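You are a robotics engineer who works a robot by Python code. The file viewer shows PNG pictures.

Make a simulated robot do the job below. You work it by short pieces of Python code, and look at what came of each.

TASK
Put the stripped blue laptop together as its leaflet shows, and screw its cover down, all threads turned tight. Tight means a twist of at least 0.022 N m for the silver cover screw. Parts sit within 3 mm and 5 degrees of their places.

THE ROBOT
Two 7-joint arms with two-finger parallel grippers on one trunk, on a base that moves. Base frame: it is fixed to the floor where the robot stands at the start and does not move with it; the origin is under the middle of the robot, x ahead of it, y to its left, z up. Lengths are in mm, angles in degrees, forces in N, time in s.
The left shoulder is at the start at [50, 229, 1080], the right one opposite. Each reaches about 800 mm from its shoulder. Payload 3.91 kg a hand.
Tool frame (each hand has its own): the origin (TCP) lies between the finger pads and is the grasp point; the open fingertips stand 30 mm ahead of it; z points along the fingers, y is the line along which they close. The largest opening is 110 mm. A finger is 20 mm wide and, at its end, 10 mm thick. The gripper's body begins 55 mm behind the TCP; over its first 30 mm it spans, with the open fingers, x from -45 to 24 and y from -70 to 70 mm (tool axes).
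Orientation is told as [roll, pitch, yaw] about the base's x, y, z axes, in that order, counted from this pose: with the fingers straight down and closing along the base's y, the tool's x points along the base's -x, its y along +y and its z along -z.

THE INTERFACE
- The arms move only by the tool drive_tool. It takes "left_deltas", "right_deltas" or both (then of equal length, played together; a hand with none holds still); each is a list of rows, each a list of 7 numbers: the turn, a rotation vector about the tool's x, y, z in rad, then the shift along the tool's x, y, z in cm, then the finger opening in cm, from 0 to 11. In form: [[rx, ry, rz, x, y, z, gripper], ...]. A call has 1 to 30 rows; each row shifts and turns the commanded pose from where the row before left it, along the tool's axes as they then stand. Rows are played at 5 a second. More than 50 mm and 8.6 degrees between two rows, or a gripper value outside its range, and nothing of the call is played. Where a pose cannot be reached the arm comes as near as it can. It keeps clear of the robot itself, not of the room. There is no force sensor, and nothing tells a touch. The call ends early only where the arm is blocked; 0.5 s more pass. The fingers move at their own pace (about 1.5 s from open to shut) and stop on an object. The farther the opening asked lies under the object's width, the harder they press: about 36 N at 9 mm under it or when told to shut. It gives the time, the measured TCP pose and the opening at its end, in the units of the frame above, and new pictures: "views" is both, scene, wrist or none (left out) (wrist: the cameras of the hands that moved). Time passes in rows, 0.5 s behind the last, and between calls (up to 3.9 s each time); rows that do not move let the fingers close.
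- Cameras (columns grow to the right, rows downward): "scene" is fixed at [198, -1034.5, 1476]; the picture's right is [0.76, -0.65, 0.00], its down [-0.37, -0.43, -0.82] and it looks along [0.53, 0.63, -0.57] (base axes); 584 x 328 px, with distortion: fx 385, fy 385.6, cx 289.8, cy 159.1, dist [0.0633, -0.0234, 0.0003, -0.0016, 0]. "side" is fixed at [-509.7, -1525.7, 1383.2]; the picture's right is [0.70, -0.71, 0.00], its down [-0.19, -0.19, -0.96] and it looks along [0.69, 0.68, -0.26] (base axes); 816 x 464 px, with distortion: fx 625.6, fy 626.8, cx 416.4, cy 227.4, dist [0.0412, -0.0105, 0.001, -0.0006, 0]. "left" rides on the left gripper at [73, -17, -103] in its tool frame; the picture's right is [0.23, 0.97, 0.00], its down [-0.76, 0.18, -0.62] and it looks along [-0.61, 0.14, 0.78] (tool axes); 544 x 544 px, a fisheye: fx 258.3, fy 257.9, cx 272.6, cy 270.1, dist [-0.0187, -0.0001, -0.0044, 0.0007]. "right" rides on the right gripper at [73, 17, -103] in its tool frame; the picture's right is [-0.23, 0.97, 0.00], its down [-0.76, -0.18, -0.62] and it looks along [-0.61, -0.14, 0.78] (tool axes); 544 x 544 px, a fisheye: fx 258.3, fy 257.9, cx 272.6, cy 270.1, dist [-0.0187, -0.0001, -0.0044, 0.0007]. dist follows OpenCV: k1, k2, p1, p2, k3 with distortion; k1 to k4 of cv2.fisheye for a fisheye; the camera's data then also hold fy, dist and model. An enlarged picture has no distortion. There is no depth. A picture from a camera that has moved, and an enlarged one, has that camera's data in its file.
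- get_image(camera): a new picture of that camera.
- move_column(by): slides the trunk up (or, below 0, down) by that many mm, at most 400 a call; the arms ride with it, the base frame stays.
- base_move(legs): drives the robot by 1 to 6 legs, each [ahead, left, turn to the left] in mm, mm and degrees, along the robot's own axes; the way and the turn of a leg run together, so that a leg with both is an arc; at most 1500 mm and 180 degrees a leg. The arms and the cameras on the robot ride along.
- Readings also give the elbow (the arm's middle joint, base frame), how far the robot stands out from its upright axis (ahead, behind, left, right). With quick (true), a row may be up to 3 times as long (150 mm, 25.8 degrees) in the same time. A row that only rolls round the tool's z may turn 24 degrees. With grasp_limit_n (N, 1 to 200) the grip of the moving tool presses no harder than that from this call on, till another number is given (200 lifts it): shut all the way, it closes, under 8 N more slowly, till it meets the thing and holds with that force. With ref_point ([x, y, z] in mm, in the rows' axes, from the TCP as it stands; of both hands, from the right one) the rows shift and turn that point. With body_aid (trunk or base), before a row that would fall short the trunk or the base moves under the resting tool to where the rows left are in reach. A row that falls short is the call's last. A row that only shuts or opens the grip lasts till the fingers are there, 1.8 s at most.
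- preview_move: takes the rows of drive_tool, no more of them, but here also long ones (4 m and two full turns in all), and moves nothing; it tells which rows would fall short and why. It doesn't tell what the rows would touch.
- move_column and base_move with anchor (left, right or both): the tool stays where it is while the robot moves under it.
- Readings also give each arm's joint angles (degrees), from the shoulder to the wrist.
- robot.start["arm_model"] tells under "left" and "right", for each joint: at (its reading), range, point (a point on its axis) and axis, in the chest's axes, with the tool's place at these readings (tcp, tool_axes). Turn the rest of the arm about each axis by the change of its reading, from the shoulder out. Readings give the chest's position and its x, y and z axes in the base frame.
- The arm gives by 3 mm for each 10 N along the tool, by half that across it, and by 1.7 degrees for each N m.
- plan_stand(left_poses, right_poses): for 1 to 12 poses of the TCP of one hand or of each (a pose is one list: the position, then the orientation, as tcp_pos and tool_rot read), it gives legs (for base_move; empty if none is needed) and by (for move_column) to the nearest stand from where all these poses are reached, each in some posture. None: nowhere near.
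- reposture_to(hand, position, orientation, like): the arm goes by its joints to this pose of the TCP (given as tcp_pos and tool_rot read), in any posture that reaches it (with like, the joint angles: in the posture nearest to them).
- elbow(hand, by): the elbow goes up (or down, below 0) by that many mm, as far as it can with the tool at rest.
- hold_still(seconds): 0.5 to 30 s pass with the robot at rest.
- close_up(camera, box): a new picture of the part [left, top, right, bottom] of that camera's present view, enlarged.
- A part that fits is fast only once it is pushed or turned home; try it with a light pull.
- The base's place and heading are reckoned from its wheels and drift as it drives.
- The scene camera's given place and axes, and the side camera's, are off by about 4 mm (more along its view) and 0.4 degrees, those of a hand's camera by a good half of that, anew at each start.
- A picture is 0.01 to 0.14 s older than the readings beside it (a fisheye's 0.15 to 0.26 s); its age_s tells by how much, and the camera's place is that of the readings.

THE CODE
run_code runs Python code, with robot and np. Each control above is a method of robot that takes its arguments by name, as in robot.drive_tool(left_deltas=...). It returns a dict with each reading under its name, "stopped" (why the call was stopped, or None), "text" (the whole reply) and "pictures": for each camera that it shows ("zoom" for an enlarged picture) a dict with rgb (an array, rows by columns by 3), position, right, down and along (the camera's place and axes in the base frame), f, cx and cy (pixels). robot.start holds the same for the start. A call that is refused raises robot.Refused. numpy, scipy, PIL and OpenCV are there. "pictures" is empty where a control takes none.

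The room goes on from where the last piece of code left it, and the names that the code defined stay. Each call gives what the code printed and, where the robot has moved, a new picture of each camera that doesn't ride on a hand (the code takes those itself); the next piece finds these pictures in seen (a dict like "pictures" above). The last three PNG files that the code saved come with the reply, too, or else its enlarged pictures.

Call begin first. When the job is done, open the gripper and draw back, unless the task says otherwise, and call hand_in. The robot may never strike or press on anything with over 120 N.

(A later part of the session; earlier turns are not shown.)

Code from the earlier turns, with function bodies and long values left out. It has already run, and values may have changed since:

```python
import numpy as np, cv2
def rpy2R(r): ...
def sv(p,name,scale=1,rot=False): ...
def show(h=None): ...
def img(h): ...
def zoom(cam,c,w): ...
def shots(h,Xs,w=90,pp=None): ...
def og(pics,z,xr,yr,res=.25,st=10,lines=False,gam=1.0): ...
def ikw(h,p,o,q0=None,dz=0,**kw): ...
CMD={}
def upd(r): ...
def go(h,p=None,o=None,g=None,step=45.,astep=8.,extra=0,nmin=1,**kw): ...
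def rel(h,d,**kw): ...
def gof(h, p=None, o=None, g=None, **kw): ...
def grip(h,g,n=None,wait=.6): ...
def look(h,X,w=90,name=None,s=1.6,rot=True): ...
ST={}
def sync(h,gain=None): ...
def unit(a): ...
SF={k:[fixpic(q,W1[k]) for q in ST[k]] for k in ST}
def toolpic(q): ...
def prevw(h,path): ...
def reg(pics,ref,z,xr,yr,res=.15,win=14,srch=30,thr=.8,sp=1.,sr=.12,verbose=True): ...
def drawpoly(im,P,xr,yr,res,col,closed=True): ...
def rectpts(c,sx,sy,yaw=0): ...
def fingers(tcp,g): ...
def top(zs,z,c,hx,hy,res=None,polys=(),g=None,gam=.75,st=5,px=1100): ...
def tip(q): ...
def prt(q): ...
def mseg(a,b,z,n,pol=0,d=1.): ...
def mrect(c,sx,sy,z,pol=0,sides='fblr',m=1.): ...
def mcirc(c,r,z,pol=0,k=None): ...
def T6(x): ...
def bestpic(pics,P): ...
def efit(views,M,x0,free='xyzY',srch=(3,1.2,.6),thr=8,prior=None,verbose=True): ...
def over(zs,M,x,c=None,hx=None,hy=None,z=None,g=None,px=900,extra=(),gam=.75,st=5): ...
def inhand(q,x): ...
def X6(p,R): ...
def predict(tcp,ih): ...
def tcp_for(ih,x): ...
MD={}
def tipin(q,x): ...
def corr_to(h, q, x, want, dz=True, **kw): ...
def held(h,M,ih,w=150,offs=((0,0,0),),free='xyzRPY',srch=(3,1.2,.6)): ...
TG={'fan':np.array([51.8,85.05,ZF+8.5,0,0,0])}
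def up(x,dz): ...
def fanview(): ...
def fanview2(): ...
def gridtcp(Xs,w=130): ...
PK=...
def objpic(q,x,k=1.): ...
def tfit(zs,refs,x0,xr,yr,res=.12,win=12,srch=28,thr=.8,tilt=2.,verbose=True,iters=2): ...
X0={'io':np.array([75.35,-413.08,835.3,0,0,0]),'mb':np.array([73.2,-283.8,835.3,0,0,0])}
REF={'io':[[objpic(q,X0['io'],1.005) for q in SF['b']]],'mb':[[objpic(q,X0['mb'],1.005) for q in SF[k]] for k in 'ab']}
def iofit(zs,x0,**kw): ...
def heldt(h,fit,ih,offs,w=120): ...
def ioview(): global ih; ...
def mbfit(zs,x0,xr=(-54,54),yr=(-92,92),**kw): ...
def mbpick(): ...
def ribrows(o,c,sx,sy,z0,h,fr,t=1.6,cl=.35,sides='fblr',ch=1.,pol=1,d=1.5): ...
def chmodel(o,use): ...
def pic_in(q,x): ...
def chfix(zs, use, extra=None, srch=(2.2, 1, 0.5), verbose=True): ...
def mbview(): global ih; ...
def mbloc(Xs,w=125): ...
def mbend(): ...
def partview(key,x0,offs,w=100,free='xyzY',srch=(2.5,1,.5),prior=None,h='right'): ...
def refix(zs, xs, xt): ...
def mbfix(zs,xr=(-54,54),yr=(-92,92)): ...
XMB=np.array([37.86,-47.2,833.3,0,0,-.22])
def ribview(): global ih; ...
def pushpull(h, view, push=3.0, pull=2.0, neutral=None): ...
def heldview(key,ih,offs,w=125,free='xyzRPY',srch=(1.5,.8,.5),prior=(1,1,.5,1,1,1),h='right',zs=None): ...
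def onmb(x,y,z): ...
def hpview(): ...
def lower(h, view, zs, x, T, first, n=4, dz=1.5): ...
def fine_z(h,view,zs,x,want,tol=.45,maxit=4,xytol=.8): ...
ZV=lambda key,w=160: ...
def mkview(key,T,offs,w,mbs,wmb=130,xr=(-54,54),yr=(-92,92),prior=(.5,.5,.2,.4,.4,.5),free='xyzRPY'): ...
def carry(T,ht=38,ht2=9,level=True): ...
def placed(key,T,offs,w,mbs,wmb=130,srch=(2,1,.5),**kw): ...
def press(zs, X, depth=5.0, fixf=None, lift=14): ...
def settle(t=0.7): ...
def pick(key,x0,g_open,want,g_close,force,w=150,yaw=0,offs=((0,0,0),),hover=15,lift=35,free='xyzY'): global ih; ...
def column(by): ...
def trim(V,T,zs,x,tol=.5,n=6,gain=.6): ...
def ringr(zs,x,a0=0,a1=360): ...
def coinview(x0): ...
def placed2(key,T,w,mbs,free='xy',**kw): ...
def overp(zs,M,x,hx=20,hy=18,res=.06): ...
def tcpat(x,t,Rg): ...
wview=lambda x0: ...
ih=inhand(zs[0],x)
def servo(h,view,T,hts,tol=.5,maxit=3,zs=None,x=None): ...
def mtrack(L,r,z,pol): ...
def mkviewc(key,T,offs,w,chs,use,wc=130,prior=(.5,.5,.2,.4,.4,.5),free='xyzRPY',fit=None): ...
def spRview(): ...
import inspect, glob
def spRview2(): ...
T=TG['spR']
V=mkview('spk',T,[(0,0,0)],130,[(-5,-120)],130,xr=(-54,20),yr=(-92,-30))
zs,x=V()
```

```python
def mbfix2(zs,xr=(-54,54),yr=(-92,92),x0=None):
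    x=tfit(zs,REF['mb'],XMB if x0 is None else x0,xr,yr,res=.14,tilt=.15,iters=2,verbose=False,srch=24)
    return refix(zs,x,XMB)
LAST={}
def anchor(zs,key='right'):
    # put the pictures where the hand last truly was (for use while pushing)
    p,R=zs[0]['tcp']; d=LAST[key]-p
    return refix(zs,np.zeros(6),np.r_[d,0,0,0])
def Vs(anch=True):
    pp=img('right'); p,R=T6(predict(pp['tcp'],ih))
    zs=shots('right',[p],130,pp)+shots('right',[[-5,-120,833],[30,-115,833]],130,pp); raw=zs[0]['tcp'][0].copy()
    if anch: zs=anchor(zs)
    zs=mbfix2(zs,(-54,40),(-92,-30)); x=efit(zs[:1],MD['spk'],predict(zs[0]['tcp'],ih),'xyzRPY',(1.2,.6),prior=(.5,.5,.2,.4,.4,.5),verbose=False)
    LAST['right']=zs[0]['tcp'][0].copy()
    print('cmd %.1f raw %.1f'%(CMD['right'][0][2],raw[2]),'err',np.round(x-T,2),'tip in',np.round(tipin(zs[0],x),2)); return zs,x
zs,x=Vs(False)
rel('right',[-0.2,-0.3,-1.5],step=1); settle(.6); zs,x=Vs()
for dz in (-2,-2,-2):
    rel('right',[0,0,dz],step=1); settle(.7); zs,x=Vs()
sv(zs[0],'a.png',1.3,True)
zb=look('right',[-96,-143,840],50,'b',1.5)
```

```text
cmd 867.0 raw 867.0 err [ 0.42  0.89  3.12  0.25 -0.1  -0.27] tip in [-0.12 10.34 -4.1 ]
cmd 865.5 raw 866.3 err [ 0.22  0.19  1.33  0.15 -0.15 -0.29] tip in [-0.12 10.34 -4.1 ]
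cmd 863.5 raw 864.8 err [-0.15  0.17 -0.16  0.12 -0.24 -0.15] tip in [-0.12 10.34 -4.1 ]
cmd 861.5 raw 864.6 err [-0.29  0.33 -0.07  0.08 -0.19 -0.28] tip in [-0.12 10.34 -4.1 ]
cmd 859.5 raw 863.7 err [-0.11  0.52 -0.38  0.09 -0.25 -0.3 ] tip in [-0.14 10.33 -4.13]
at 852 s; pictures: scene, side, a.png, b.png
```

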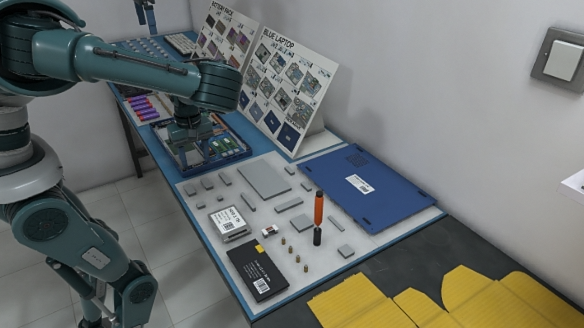

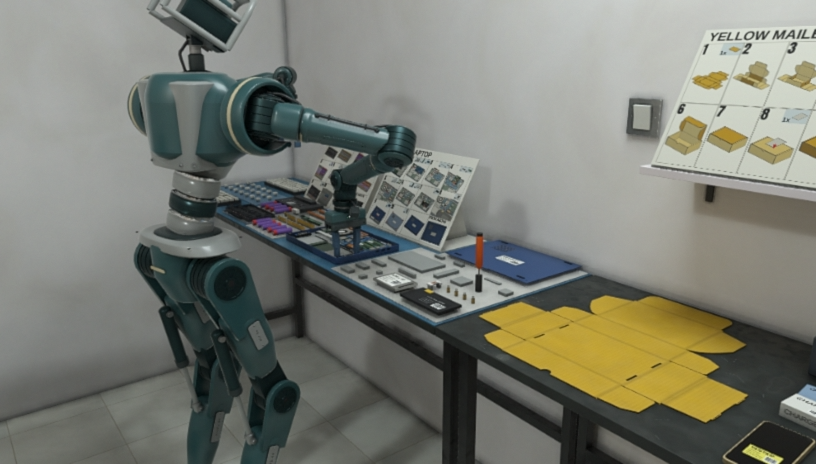

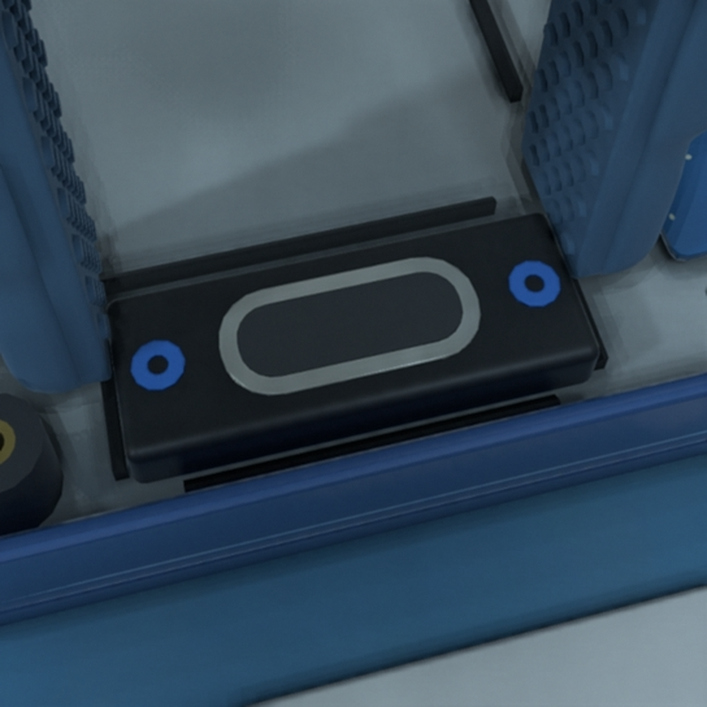

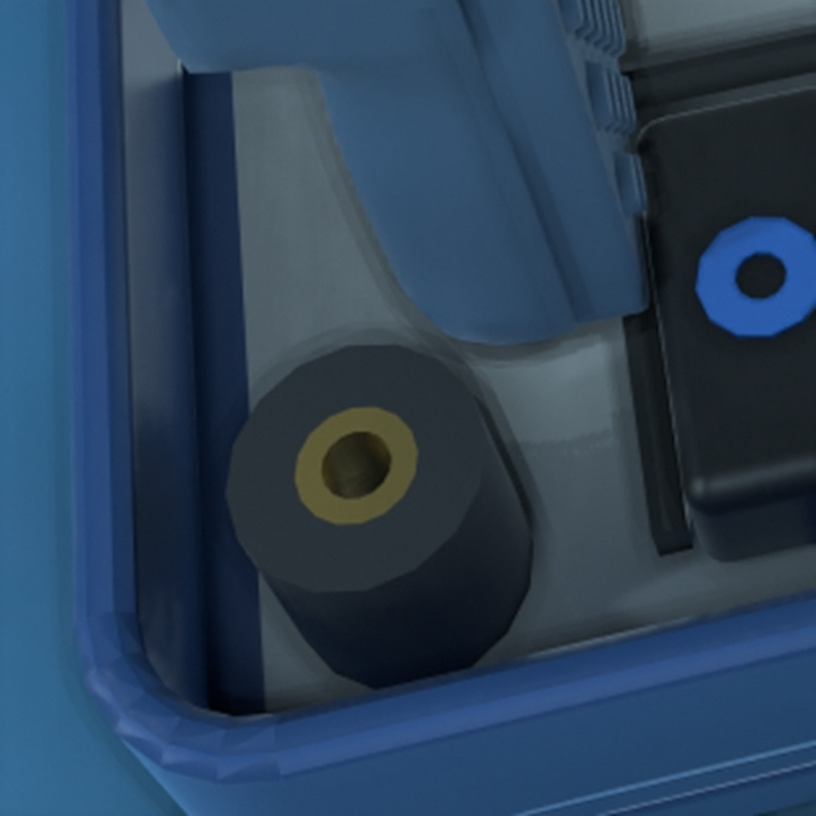

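```python
rel('right',[0,0,-1.6],step=1); settle(1.0); zs,x=Vs()
go('right',np.r_[CMD['right'][0][:2],864.0],step=1.5); settle(.6); zs,x=Vs()
for i in range(2):
    rel('right',[0,0,.8]); settle(.6); zs,x=Vs()
    if (x-T)[2]>.6: break
sv(zs[0],'a.png',1.3,True)
```

```text
cmd 857.9 raw 863.8 err [-0.05  0.67 -0.65  0.12 -0.32 -0.3 ] tip in [-0.21 10.28 -4.28]
cmd 864.0 raw 865.3 err [-0.2   0.46 -0.11  0.34 -0.14 -0.32] tip in [-0.21 10.28 -4.28]
cmd 864.8 raw 864.3 err [-0.15  0.42  0.94  0.37 -0.18 -0.3 ] tip in [-0.21 10.28 -4.28]
at 856 s; pictures: scene, side, a.png
```

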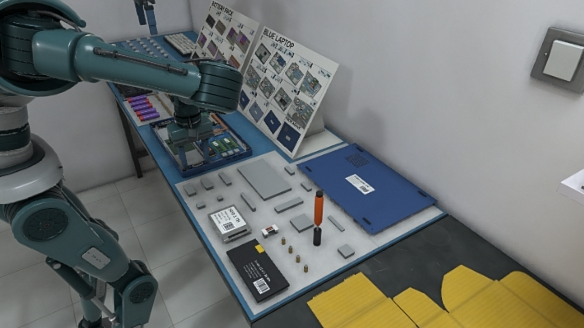

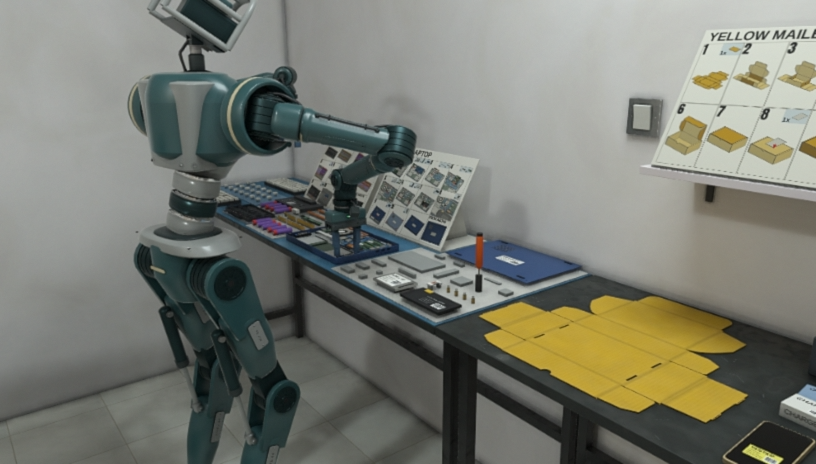

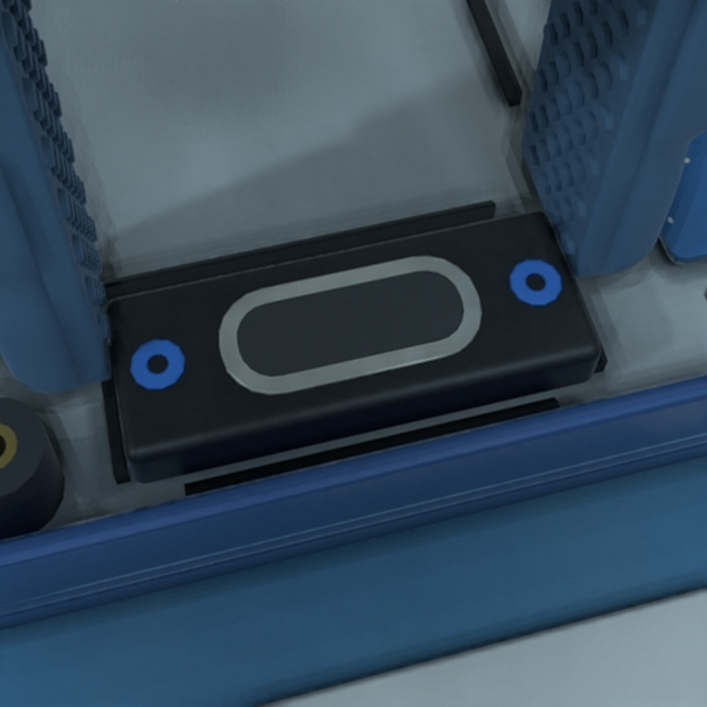

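```python
go('right',np.r_[CMD['right'][0][:2],863.6],step=1.5); settle(.6)
print([f for f in sorted(glob.glob('*.png')) if not f[0].isdigit()])
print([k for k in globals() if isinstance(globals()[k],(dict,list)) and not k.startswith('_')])
sv(img('left'),'a.png',1.6,True)
```

```text
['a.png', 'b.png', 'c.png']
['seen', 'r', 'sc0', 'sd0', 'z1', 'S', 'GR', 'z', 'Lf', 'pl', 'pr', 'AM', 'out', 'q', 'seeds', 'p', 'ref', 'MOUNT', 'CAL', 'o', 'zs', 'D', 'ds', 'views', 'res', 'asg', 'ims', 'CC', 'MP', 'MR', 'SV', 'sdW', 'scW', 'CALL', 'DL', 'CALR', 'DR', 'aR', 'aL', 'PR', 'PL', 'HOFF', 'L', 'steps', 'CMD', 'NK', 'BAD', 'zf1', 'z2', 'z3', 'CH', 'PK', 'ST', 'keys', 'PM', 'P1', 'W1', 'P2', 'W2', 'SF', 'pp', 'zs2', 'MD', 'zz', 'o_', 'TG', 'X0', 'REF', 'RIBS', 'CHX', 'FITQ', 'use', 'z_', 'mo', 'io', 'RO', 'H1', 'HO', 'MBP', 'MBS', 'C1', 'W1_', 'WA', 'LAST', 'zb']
at 857 s; pictures: scene, side, a.png
```

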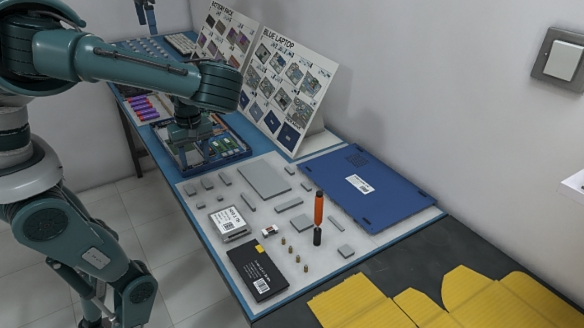

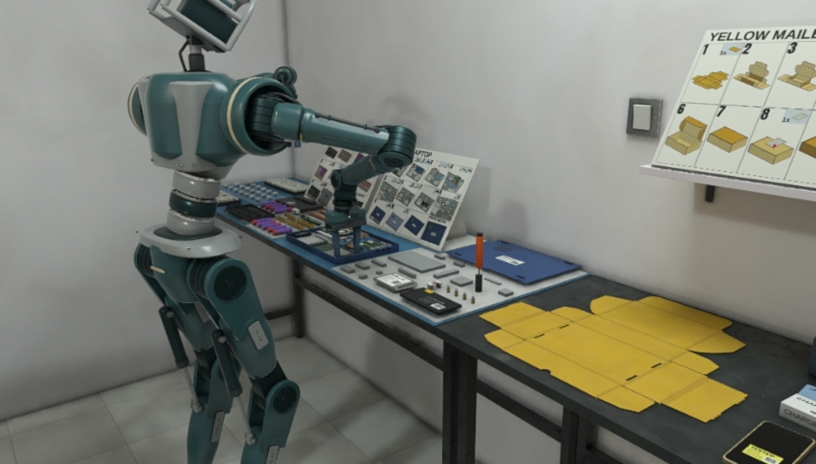

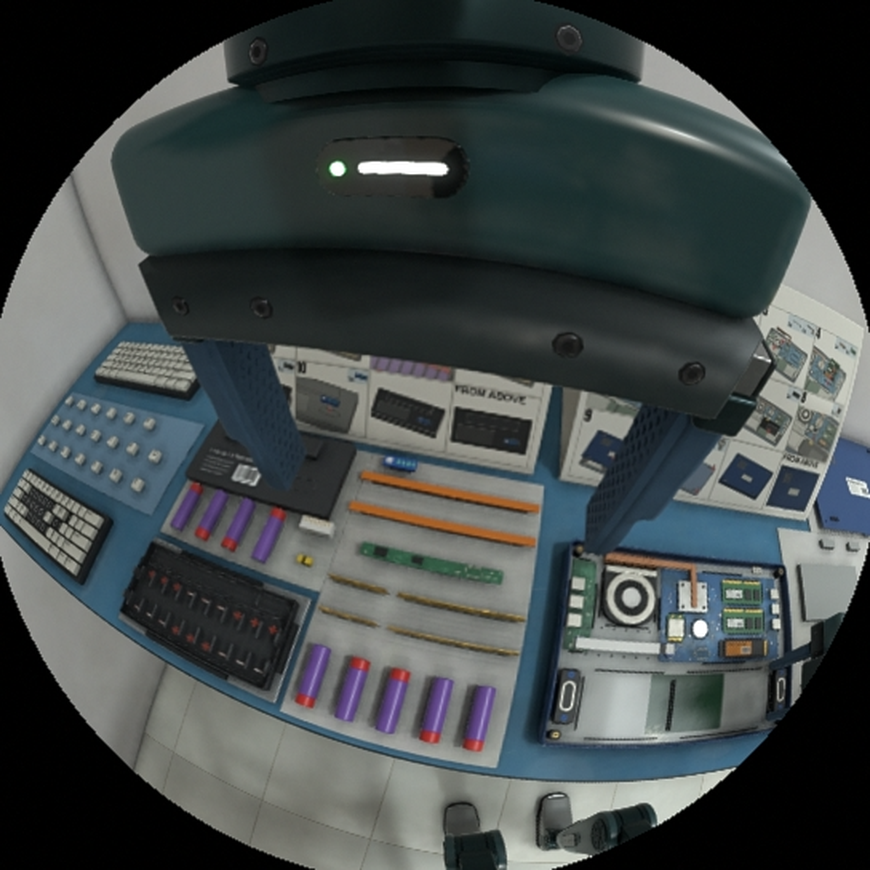

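```python
def desc(v):
    if isinstance(v,dict): return 'dict(%s)'%(','.join(map(str,list(v)[:14])))
    if isinstance(v,list): return 'list[%d] of %s'%(len(v),desc(v[0]) if len(v) else '')
    if isinstance(v,np.ndarray): return 'arr%s'%(v.shape,)
    return type(v).__name__
for k in ['Lf','L','steps','ST','ims','PM','SV','P1','P2','W1','W2']: print(k,desc(globals()[k]))
print({k:desc(v) for k,v in ST.items()} if isinstance(ST,dict) else '')
```

```text
Lf dict((612, 587),(305, 603),(395, 635),(500, 662),(600, 673),(275, 672),(368, 712),(473, 742),(582, 755))
L list[0] of 
steps list[23] of list[3] of int
ST dict(a,b,c,d,e,f)
ims list[5] of arr(600, 480, 3)
PM dict(('a', 'b'),('a', 'c'),('a', 'd'),('a', 'e'),('a', 'f'),('b', 'c'),('b', 'd'),('b', 'e'),('b', 'f'),('c', 'd'),('c', 'e'),('c', 'f'),('d', 'e'),('d', 'f'))
SV dict(ch0,p0,p1,p2,side)
P1 dict(('a', 'b'),('a', 'c'),('a', 'd'),('a', 'e'),('a', 'f'),('b', 'c'),('b', 'd'),('b', 'e'),('b', 'f'),('c', 'd'),('c', 'e'),('c', 'f'),('d', 'e'),('d', 'f'))
P2 dict(('a', 'b'),('a', 'c'),('a', 'd'),('a', 'e'),('a', 'f'),('b', 'c'),('b', 'd'),('b', 'e'),('b', 'f'),('c', 'd'),('c', 'e'),('c', 'f'),('d', 'e'),('d', 'f'))
W1 dict(a,b,c,d,e,f)
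W2 dict(a,b,c,d,e,f)
{'a': 'list[7] of dict(position,right,down,along,f,cx,cy,age_s,rgb,cam,tcp)', 'b': 'list[8] of dict(position,right,down,along,f,cx,cy,age_s,rgb,cam,tcp)', 'c': 'list[7] of dict(position,right,down,along,f,cx,cy,age_s,rgb,cam,tcp)', 'd': 'list[9] of dict(position,right,down,along,f,cx,cy,age_s,rgb,cam,tcp)', 'e': 'list[9] of dict(position,right,down,along,f,cx,cy,age_s,rgb,cam,tcp)', 'f': 'list[8] of dict(position,right,down,along,f,cx,cy,age_s,rgb,cam,tcp)'}
at 857 s; pictures: none, as the robot has not moved
```

```python
show()
print(rpy2R([0,-55,-20])[:,2])
for p,o in [((70,90,1040),(0,-55,-25)),((70,60,1040),(0,-50,-20)),((60,110,1060),(0,-50,-30))]:
    print(ikw('left',np.array(p,float),o))
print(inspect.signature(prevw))
prevw('left',[((70,90,1040),(0,-55,-25))])
```

```text
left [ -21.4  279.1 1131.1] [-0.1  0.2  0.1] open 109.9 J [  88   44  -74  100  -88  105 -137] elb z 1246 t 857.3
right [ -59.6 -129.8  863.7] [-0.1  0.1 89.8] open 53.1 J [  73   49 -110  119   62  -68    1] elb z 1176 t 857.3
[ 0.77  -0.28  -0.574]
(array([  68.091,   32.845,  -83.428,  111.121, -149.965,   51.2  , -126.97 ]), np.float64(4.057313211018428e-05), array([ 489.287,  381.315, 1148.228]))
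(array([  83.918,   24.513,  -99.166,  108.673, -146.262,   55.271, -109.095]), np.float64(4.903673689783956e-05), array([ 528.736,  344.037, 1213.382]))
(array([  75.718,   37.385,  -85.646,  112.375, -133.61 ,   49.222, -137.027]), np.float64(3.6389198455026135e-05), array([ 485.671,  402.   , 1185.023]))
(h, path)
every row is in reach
at 857 s; pictures: scene, side
```

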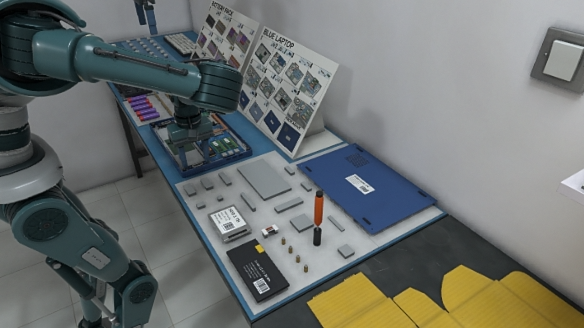

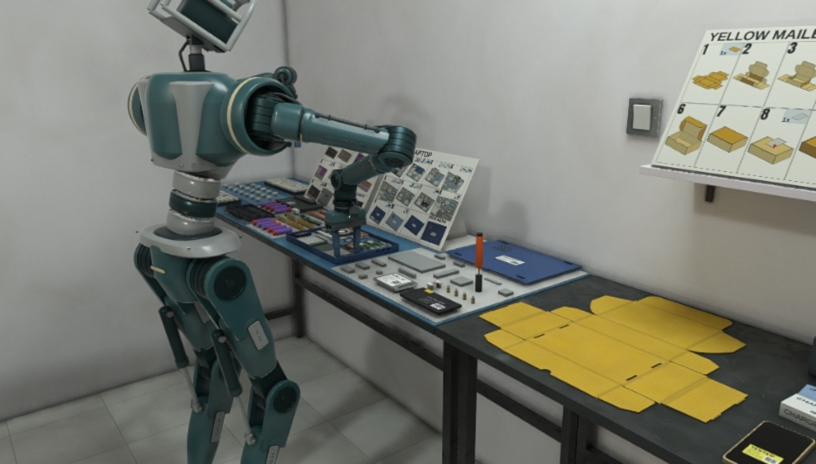

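```python
rel('right',[0,0,15],step=3)
gof('left',[70,90,1060],[0,-55,-20],step=35,astep=6)
pl=img('left'); sv(pl,'a.png',1.6,True)
```

```text
at 864 s; pictures: scene, side, a.png
```

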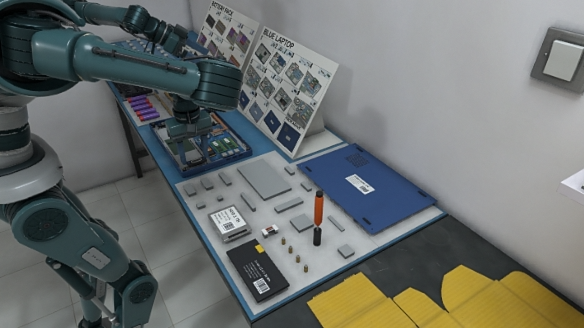

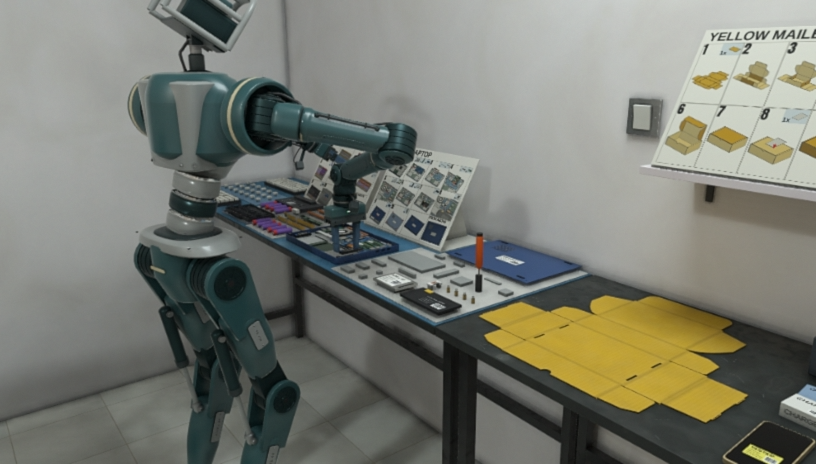

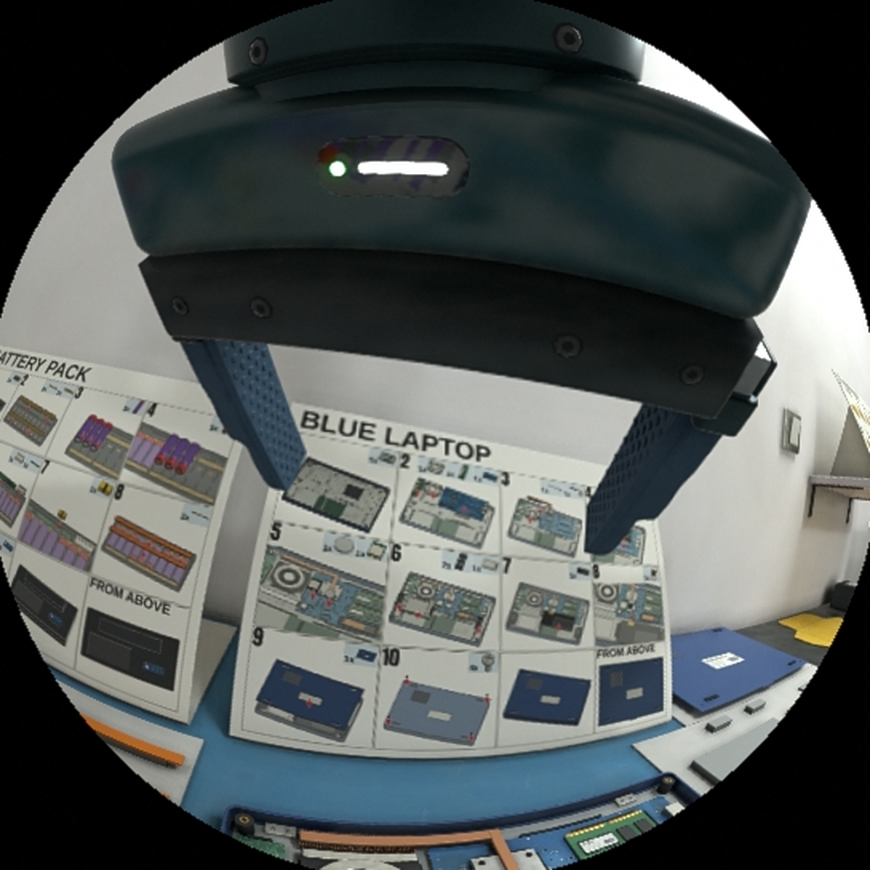

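```python
LF={}
for n,(u,v),w in [('6',(445,597),80),('7',(545,605),70),('8',(625,608),66),('9',(310,688),90),('10',(437,700),90),('11',(548,700),70),('12',(632,688),66)]:
    LF[n]=zoom('left',(544-u/1.6,544-v/1.6),w)
sv(LF['6'],'a.png',2,True); sv(LF['7'],'b.png',2,True); sv(LF['8'],'c.png',2,True)
```

```text
at 864 s; pictures: a.png, b.png, c.png
```

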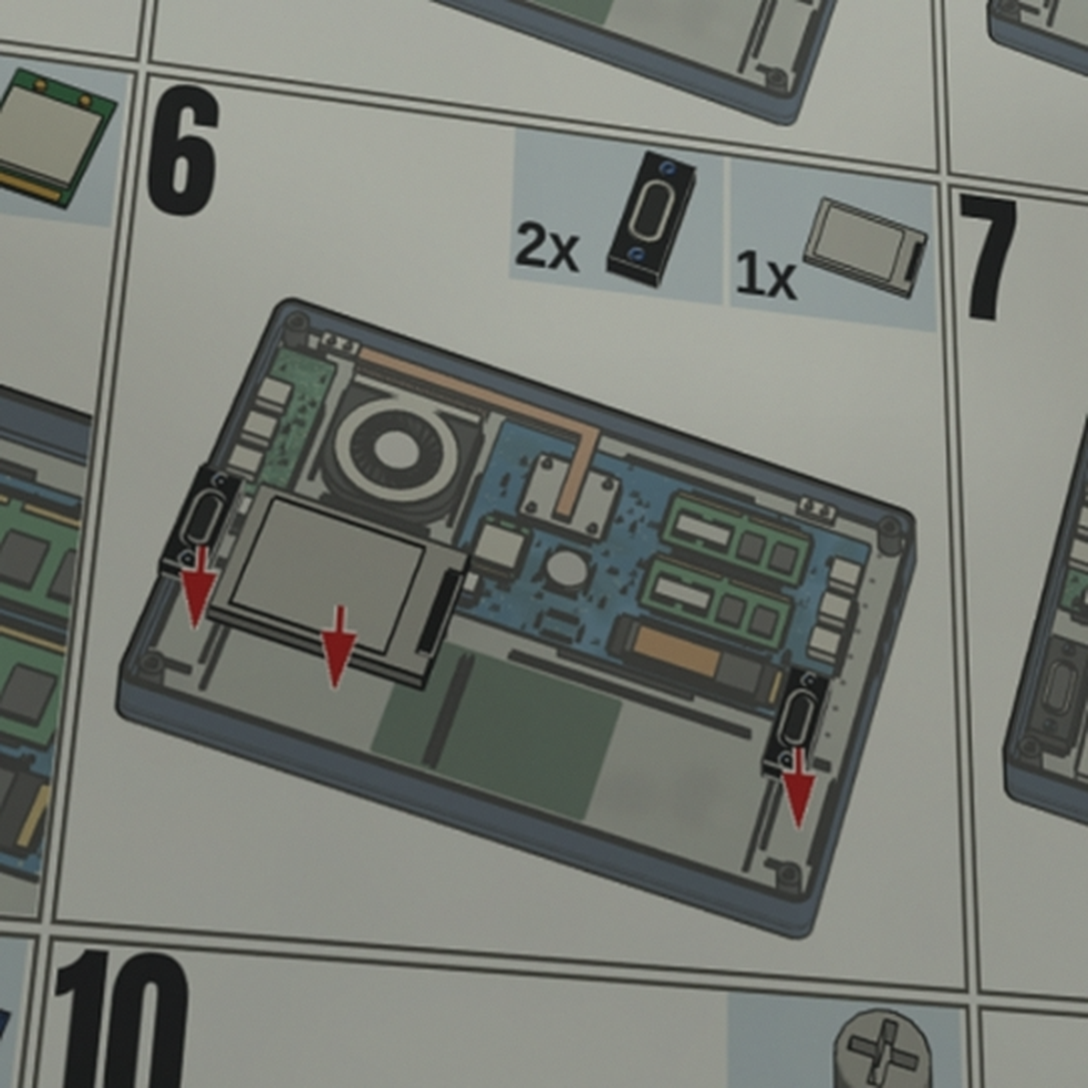

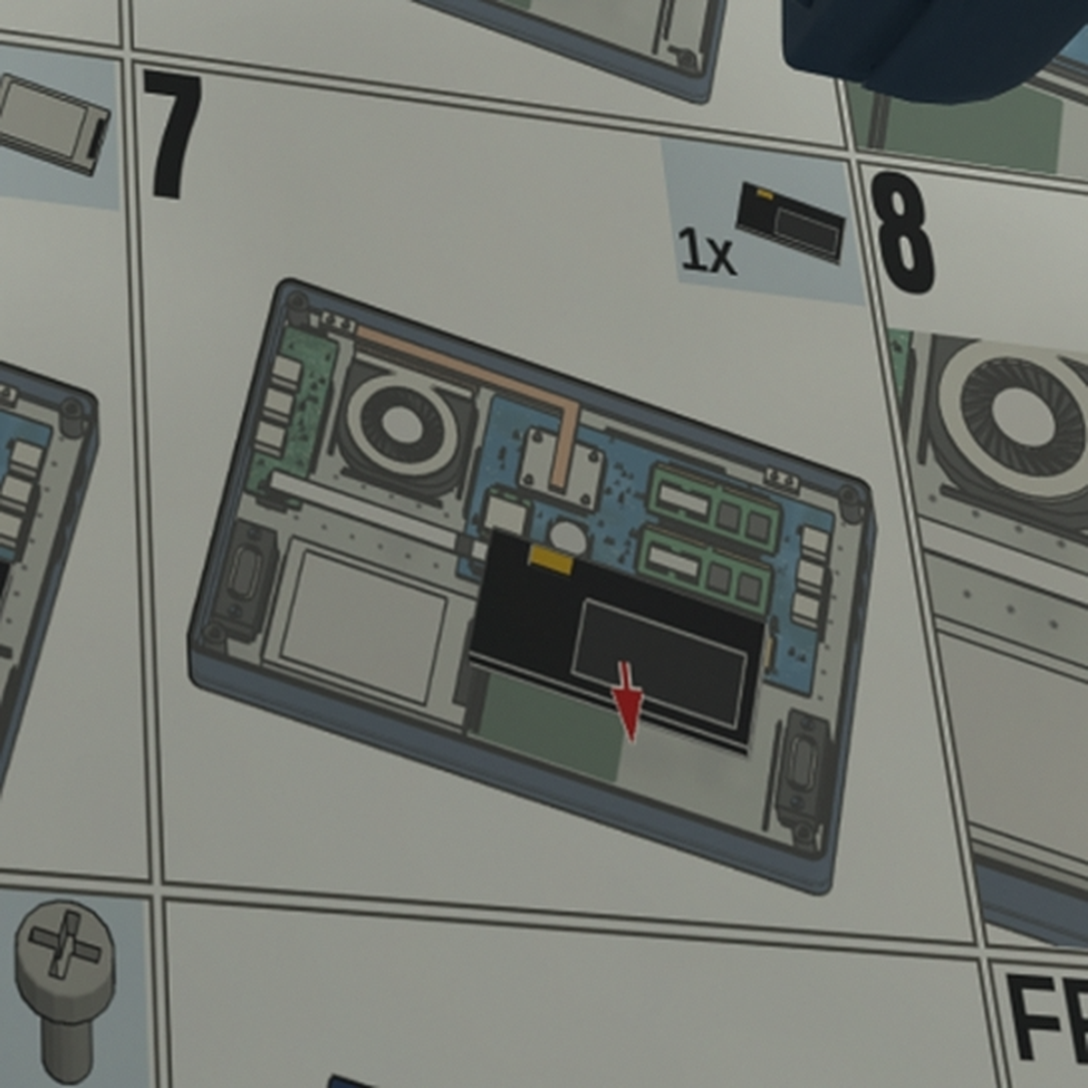

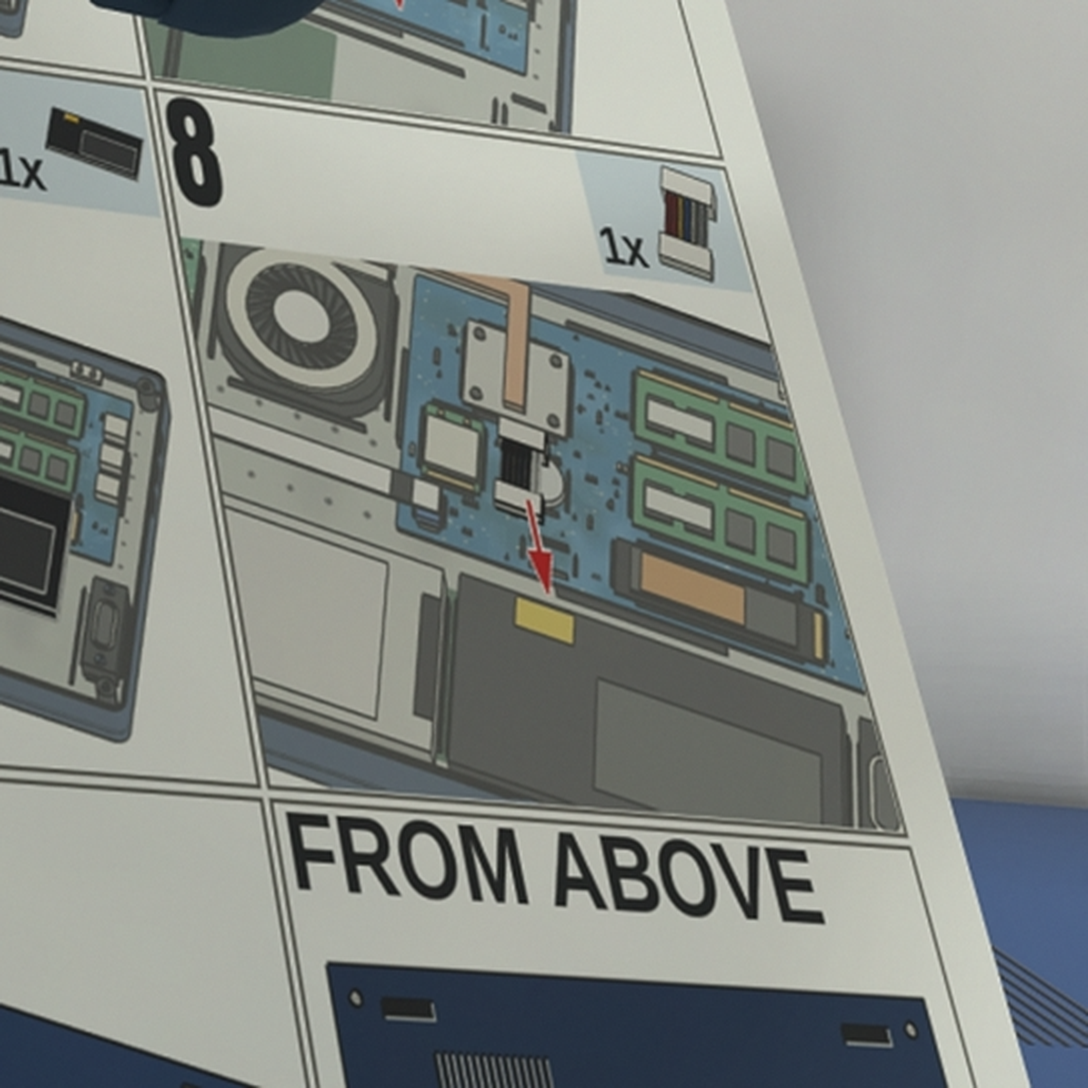

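```python
print({k:np.round(v,2) for k,v in X0.items()}); print({k:np.round(v,2) for k,v in TG.items()}); print(PK)
allp=[q for k in 'abcdef' for q in SF[k]]
sv(og(allp,838,(-130,190),(-640,-190),.4,20),'a.png')
sv(LF['9'],'b.png',1.8,True); sv(LF['10'],'c.png',1.8,True)
```

```text
{'io': array([  75.35, -413.08,  835.3 ,    0.  ,    0.  ,    0.  ]), 'mb': array([  73.2, -283.8,  835.3,    0. ,    0. ,    0. ]), 'rib': array([  -6.9, -349. ,  837.5,    0. ,    0. ,    0. ]), 'hp': array([ 102.6, -607.2,  834.8,    0. ,    0. ,    0. ]), 'ssd': array([ -16.4, -230.1,  834.9,    0. ,    0. ,    0. ]), 'ramA': array([ -66.2, -224.2,  835.3,    0. ,    0. ,    0. ]), 'ramB': array([-113.8, -224.2,  835.3,    0. ,    0. ,    0. ]), 'coin': array([ -60.16, -297.88,  836.73,    0.  ,    0.  ,    0.  ]), 'spA': array([ 152.94, -291.67,  842.72,    0.  ,    0.  ,  -90.  ]), 'spB': array([ 152.85, -375.37,  842.77,    0.  ,    0.  ,  -90.01])}
{'fan': array([ 51.8 ,  85.05, 837.75,   0.  ,   0.  ,   0.  ]), 'io': array([ 39.9, 139.8, 833.2,   0. ,   0. ,   0. ]), 'mb': array([ 37.9, -47.2, 833.1,   0. ,   0. ,   0. ]), 'rib': array([ -2.38,  85.75, 837.9 ,   0.  ,   0.  ,   0.  ]), 'hp': array([ 60.15,   2.81, 835.9 ,   0.  ,   0.  ,  -0.1 ]), 'ssd': array([ -1.17, -77.03, 834.5 ,   0.  ,   0.  ,  -0.22]), 'ram1': array([ 69.81, -77.27, 834.6 ,   0.  ,   0.  ,  -0.22]), 'ram2': array([ 32.81, -77.13, 834.6 ,   0.  ,   0.  ,  -0.22]), 'coin': array([ 22.1 ,  -7.02, 836.5 ,   0.  ,   0.  ,  -0.02]), 'wifi': array([ 23.2 ,  25.98, 834.2 ,   0.  ,   0.  ,  -0.22]), 'spL': array([-58.1, 142.8, 838.9,   0. ,   0. ,   0. ]), 'spR': array([ -58.1, -141.2,  838.9,    0. ,    0. ,    0. ])}
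{'fan': array([53.9, 84.8]), 'io': array([ 39.9, 139.8]), 'mb': array([ 37.9, -47.2]), 'hdd': array([-64.1,  75.4]), 'bat': array([-64.1, -51.6]), 'spL': array([-58.1, 142.8]), 'spR': array([ -58.1, -141.2])}
at 864 s; pictures: a.png, b.png, c.png
```

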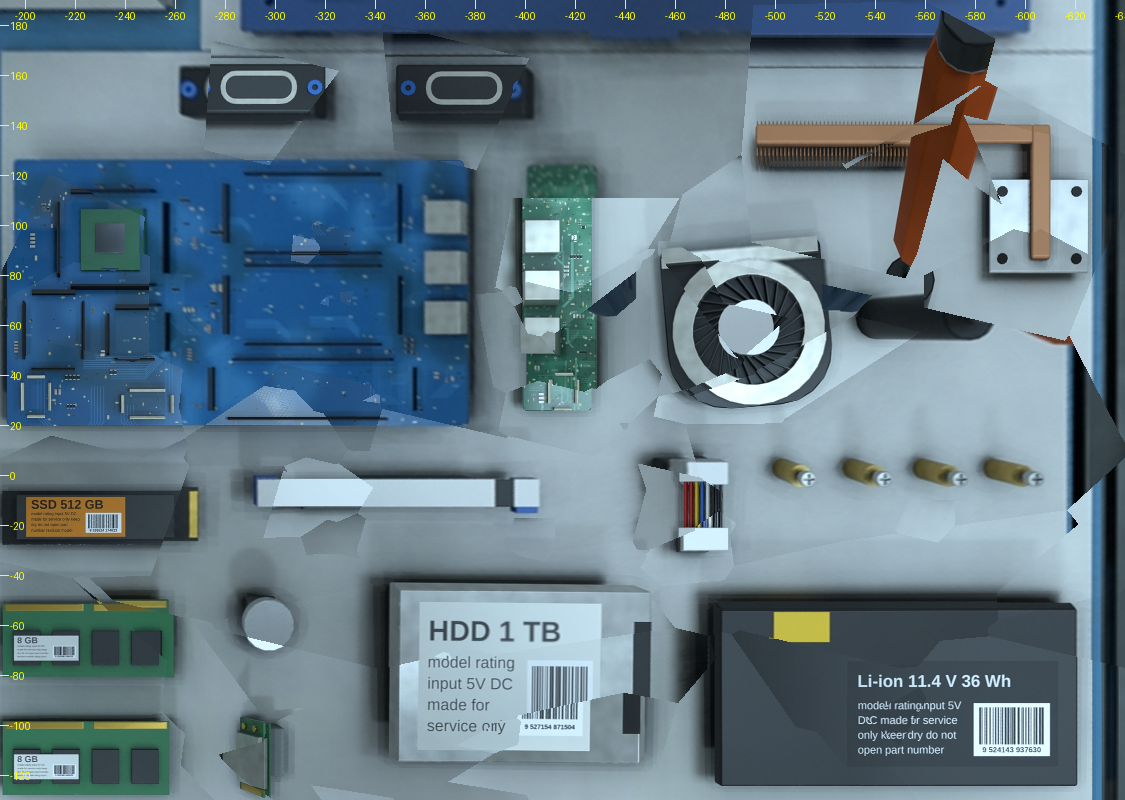

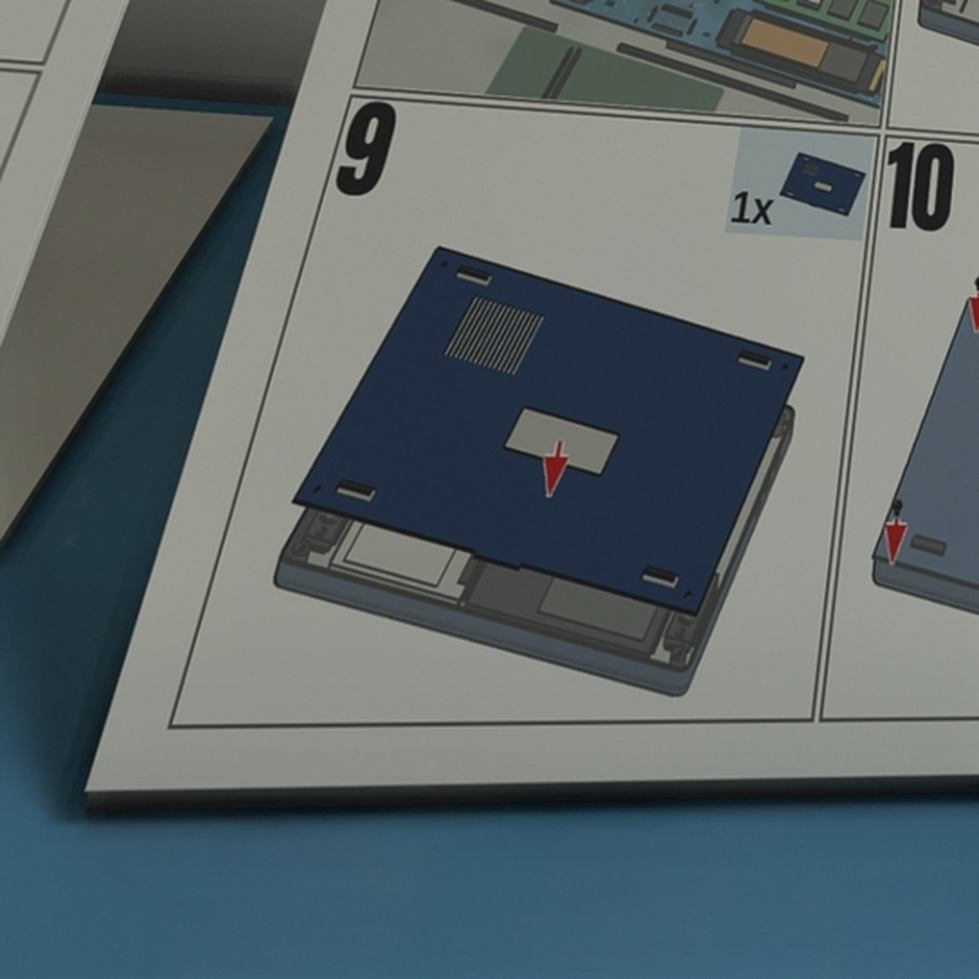

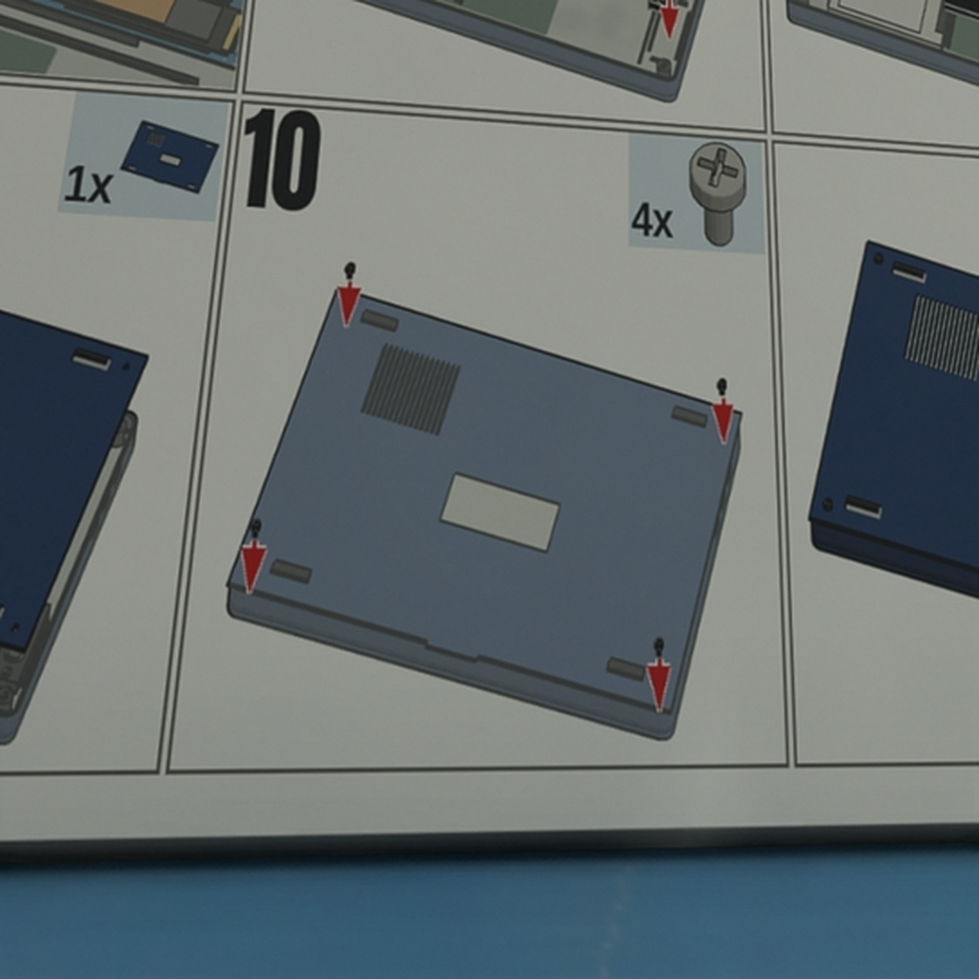

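```python
gof('left',[-21,279,1130],[0,0,0],step=40,astep=7)
rel('right',[0,0,20],step=8)
go('right',[-58,-62,900],[0,0,90],step=25)
print(ikw('right',np.array([-58,-72,900.]),[0,0,-90],q0=[73,49,-110,119,62,-68,165]))
prevw('right',[((-58,-62,900),(0,0,0)),((-58,-62,900),(0,0,-90))])
```

```text
(array([  34.28 ,   34.853,  -57.638,  117.628,   48.445, -103.175,  167.998]), np.float64(3.123687004919217e-05), array([ 467.106, -396.863, 1034.592]))
every row is in reach
at 870 s; pictures: scene, side
```

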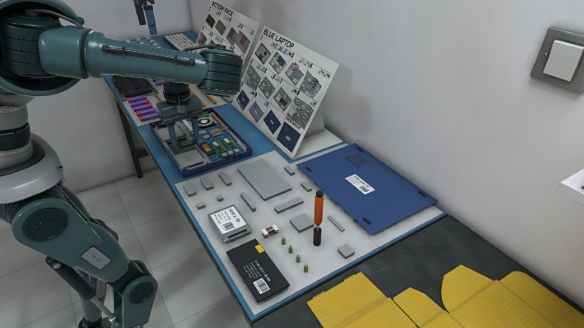

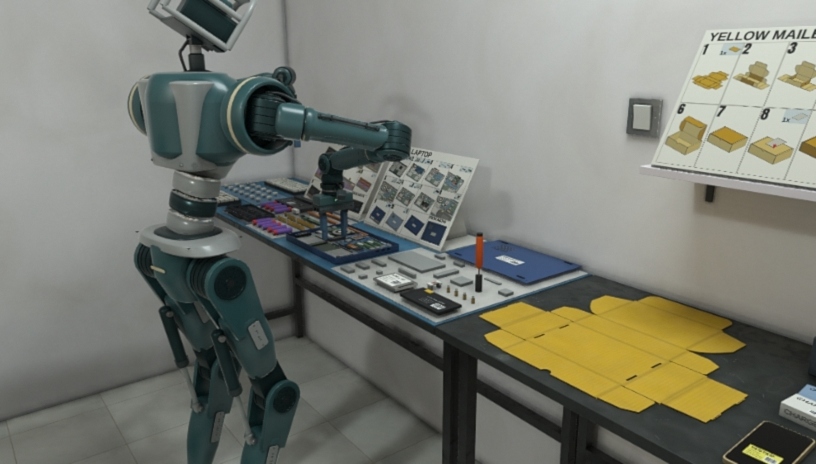

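```python
go('right',None,[0,0,0]); gof('right',None,[0,0,-90]); show('right')
gof('right',[-60,-70,872],step=8)
zs,x=heldview('spk',ih,[(0,0,0)],150)
sv(top(zs,838,(-60,-60),55,45,g=54,px=900),'a.png')
```

```text
right [-59.1 -61.7 901. ] [  0.1   0.2 -89.8] open 53.1 J [ 41  36 -66 117  52 -99 172] elb z 1056 t 877.7
held [ -60.36  -59.47  845.94   -0.18   -0.07 -179.86] tip in [-0.26 10.39 -4.34] [ 0.27  0.03 90.  ] n 220/220 inl 217 med 0.05
at 880 s; pictures: scene, side, a.png
```

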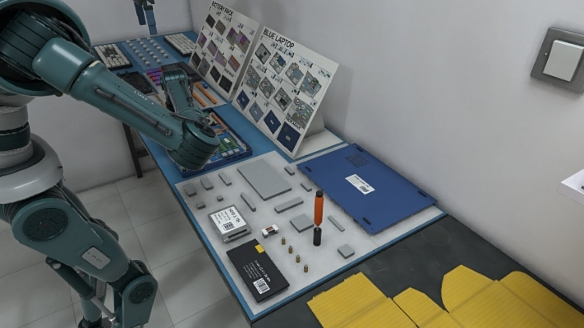

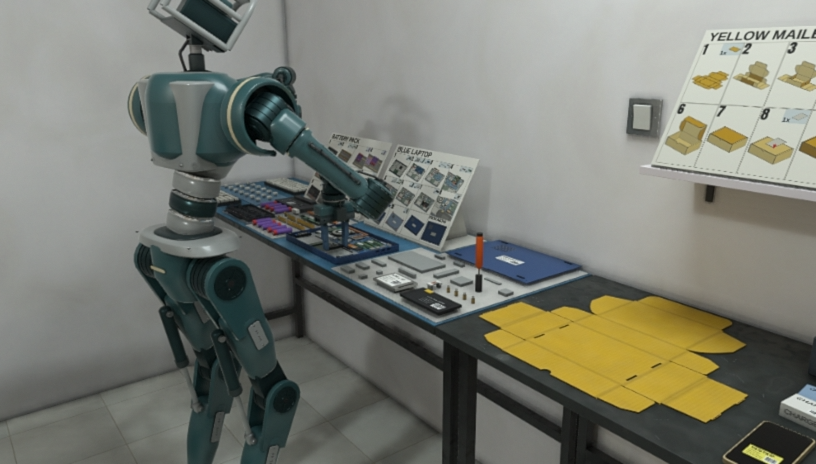

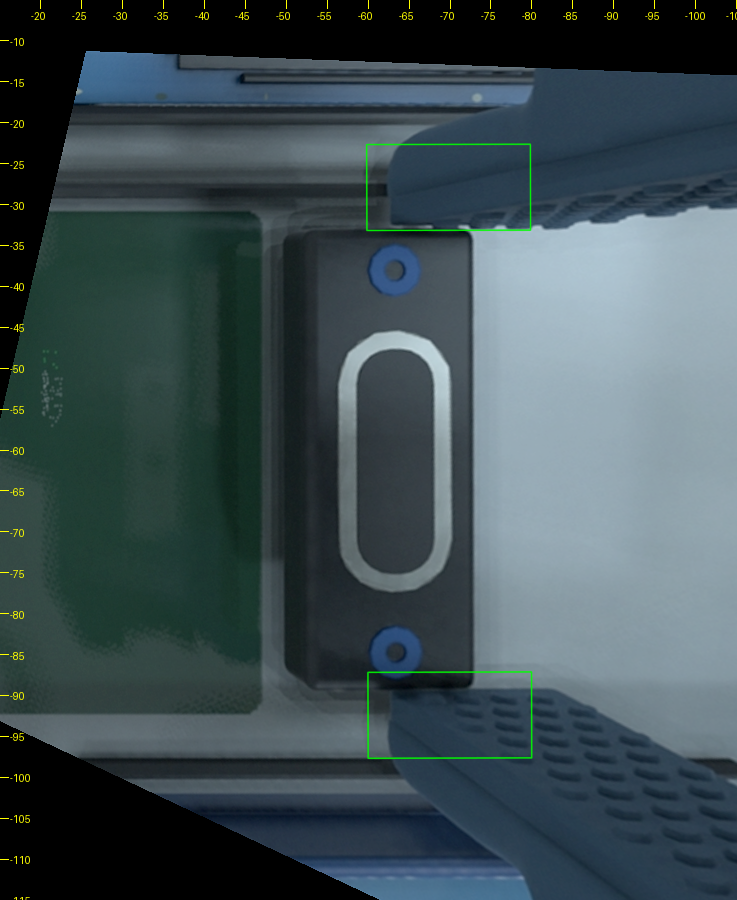

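```python
rel('right',[0,0,-7.3],step=1.5); settle(.5)
grip('right',59,wait=.6); rel('right',[0,0,35],step=5)
go('right',None,[0,0,0]); 
upd(robot.elbow(hand='right',by=100)); settle(.6); sync('right',1)
gof('right',[-60,-49,895],[0,0,90]); show('right')
zs,x=partview('spk',np.array([-60.3,-59.5,838.9,0,0,0]),[(0,0,0)],120)
sv(over(zs,MD['spk'],x,g=60),'a.png')
```

```text
right [-61.3 -49.5 894.4] [ 0.1  0.1 90. ] open 59.1 J [  87   30 -121  114   73  -62   12] elb z 1231 t 895.0
fit [-60.47 -58.4  839.56   0.     0.     0.95] n 220/220 inl 220 med 0.05
  tip in [-0.72  9.24 25.19] [ 0.15  0.16 89.04] n 220/220 inl 220 med 0.05
at 895 s; pictures: scene, side, a.png
```

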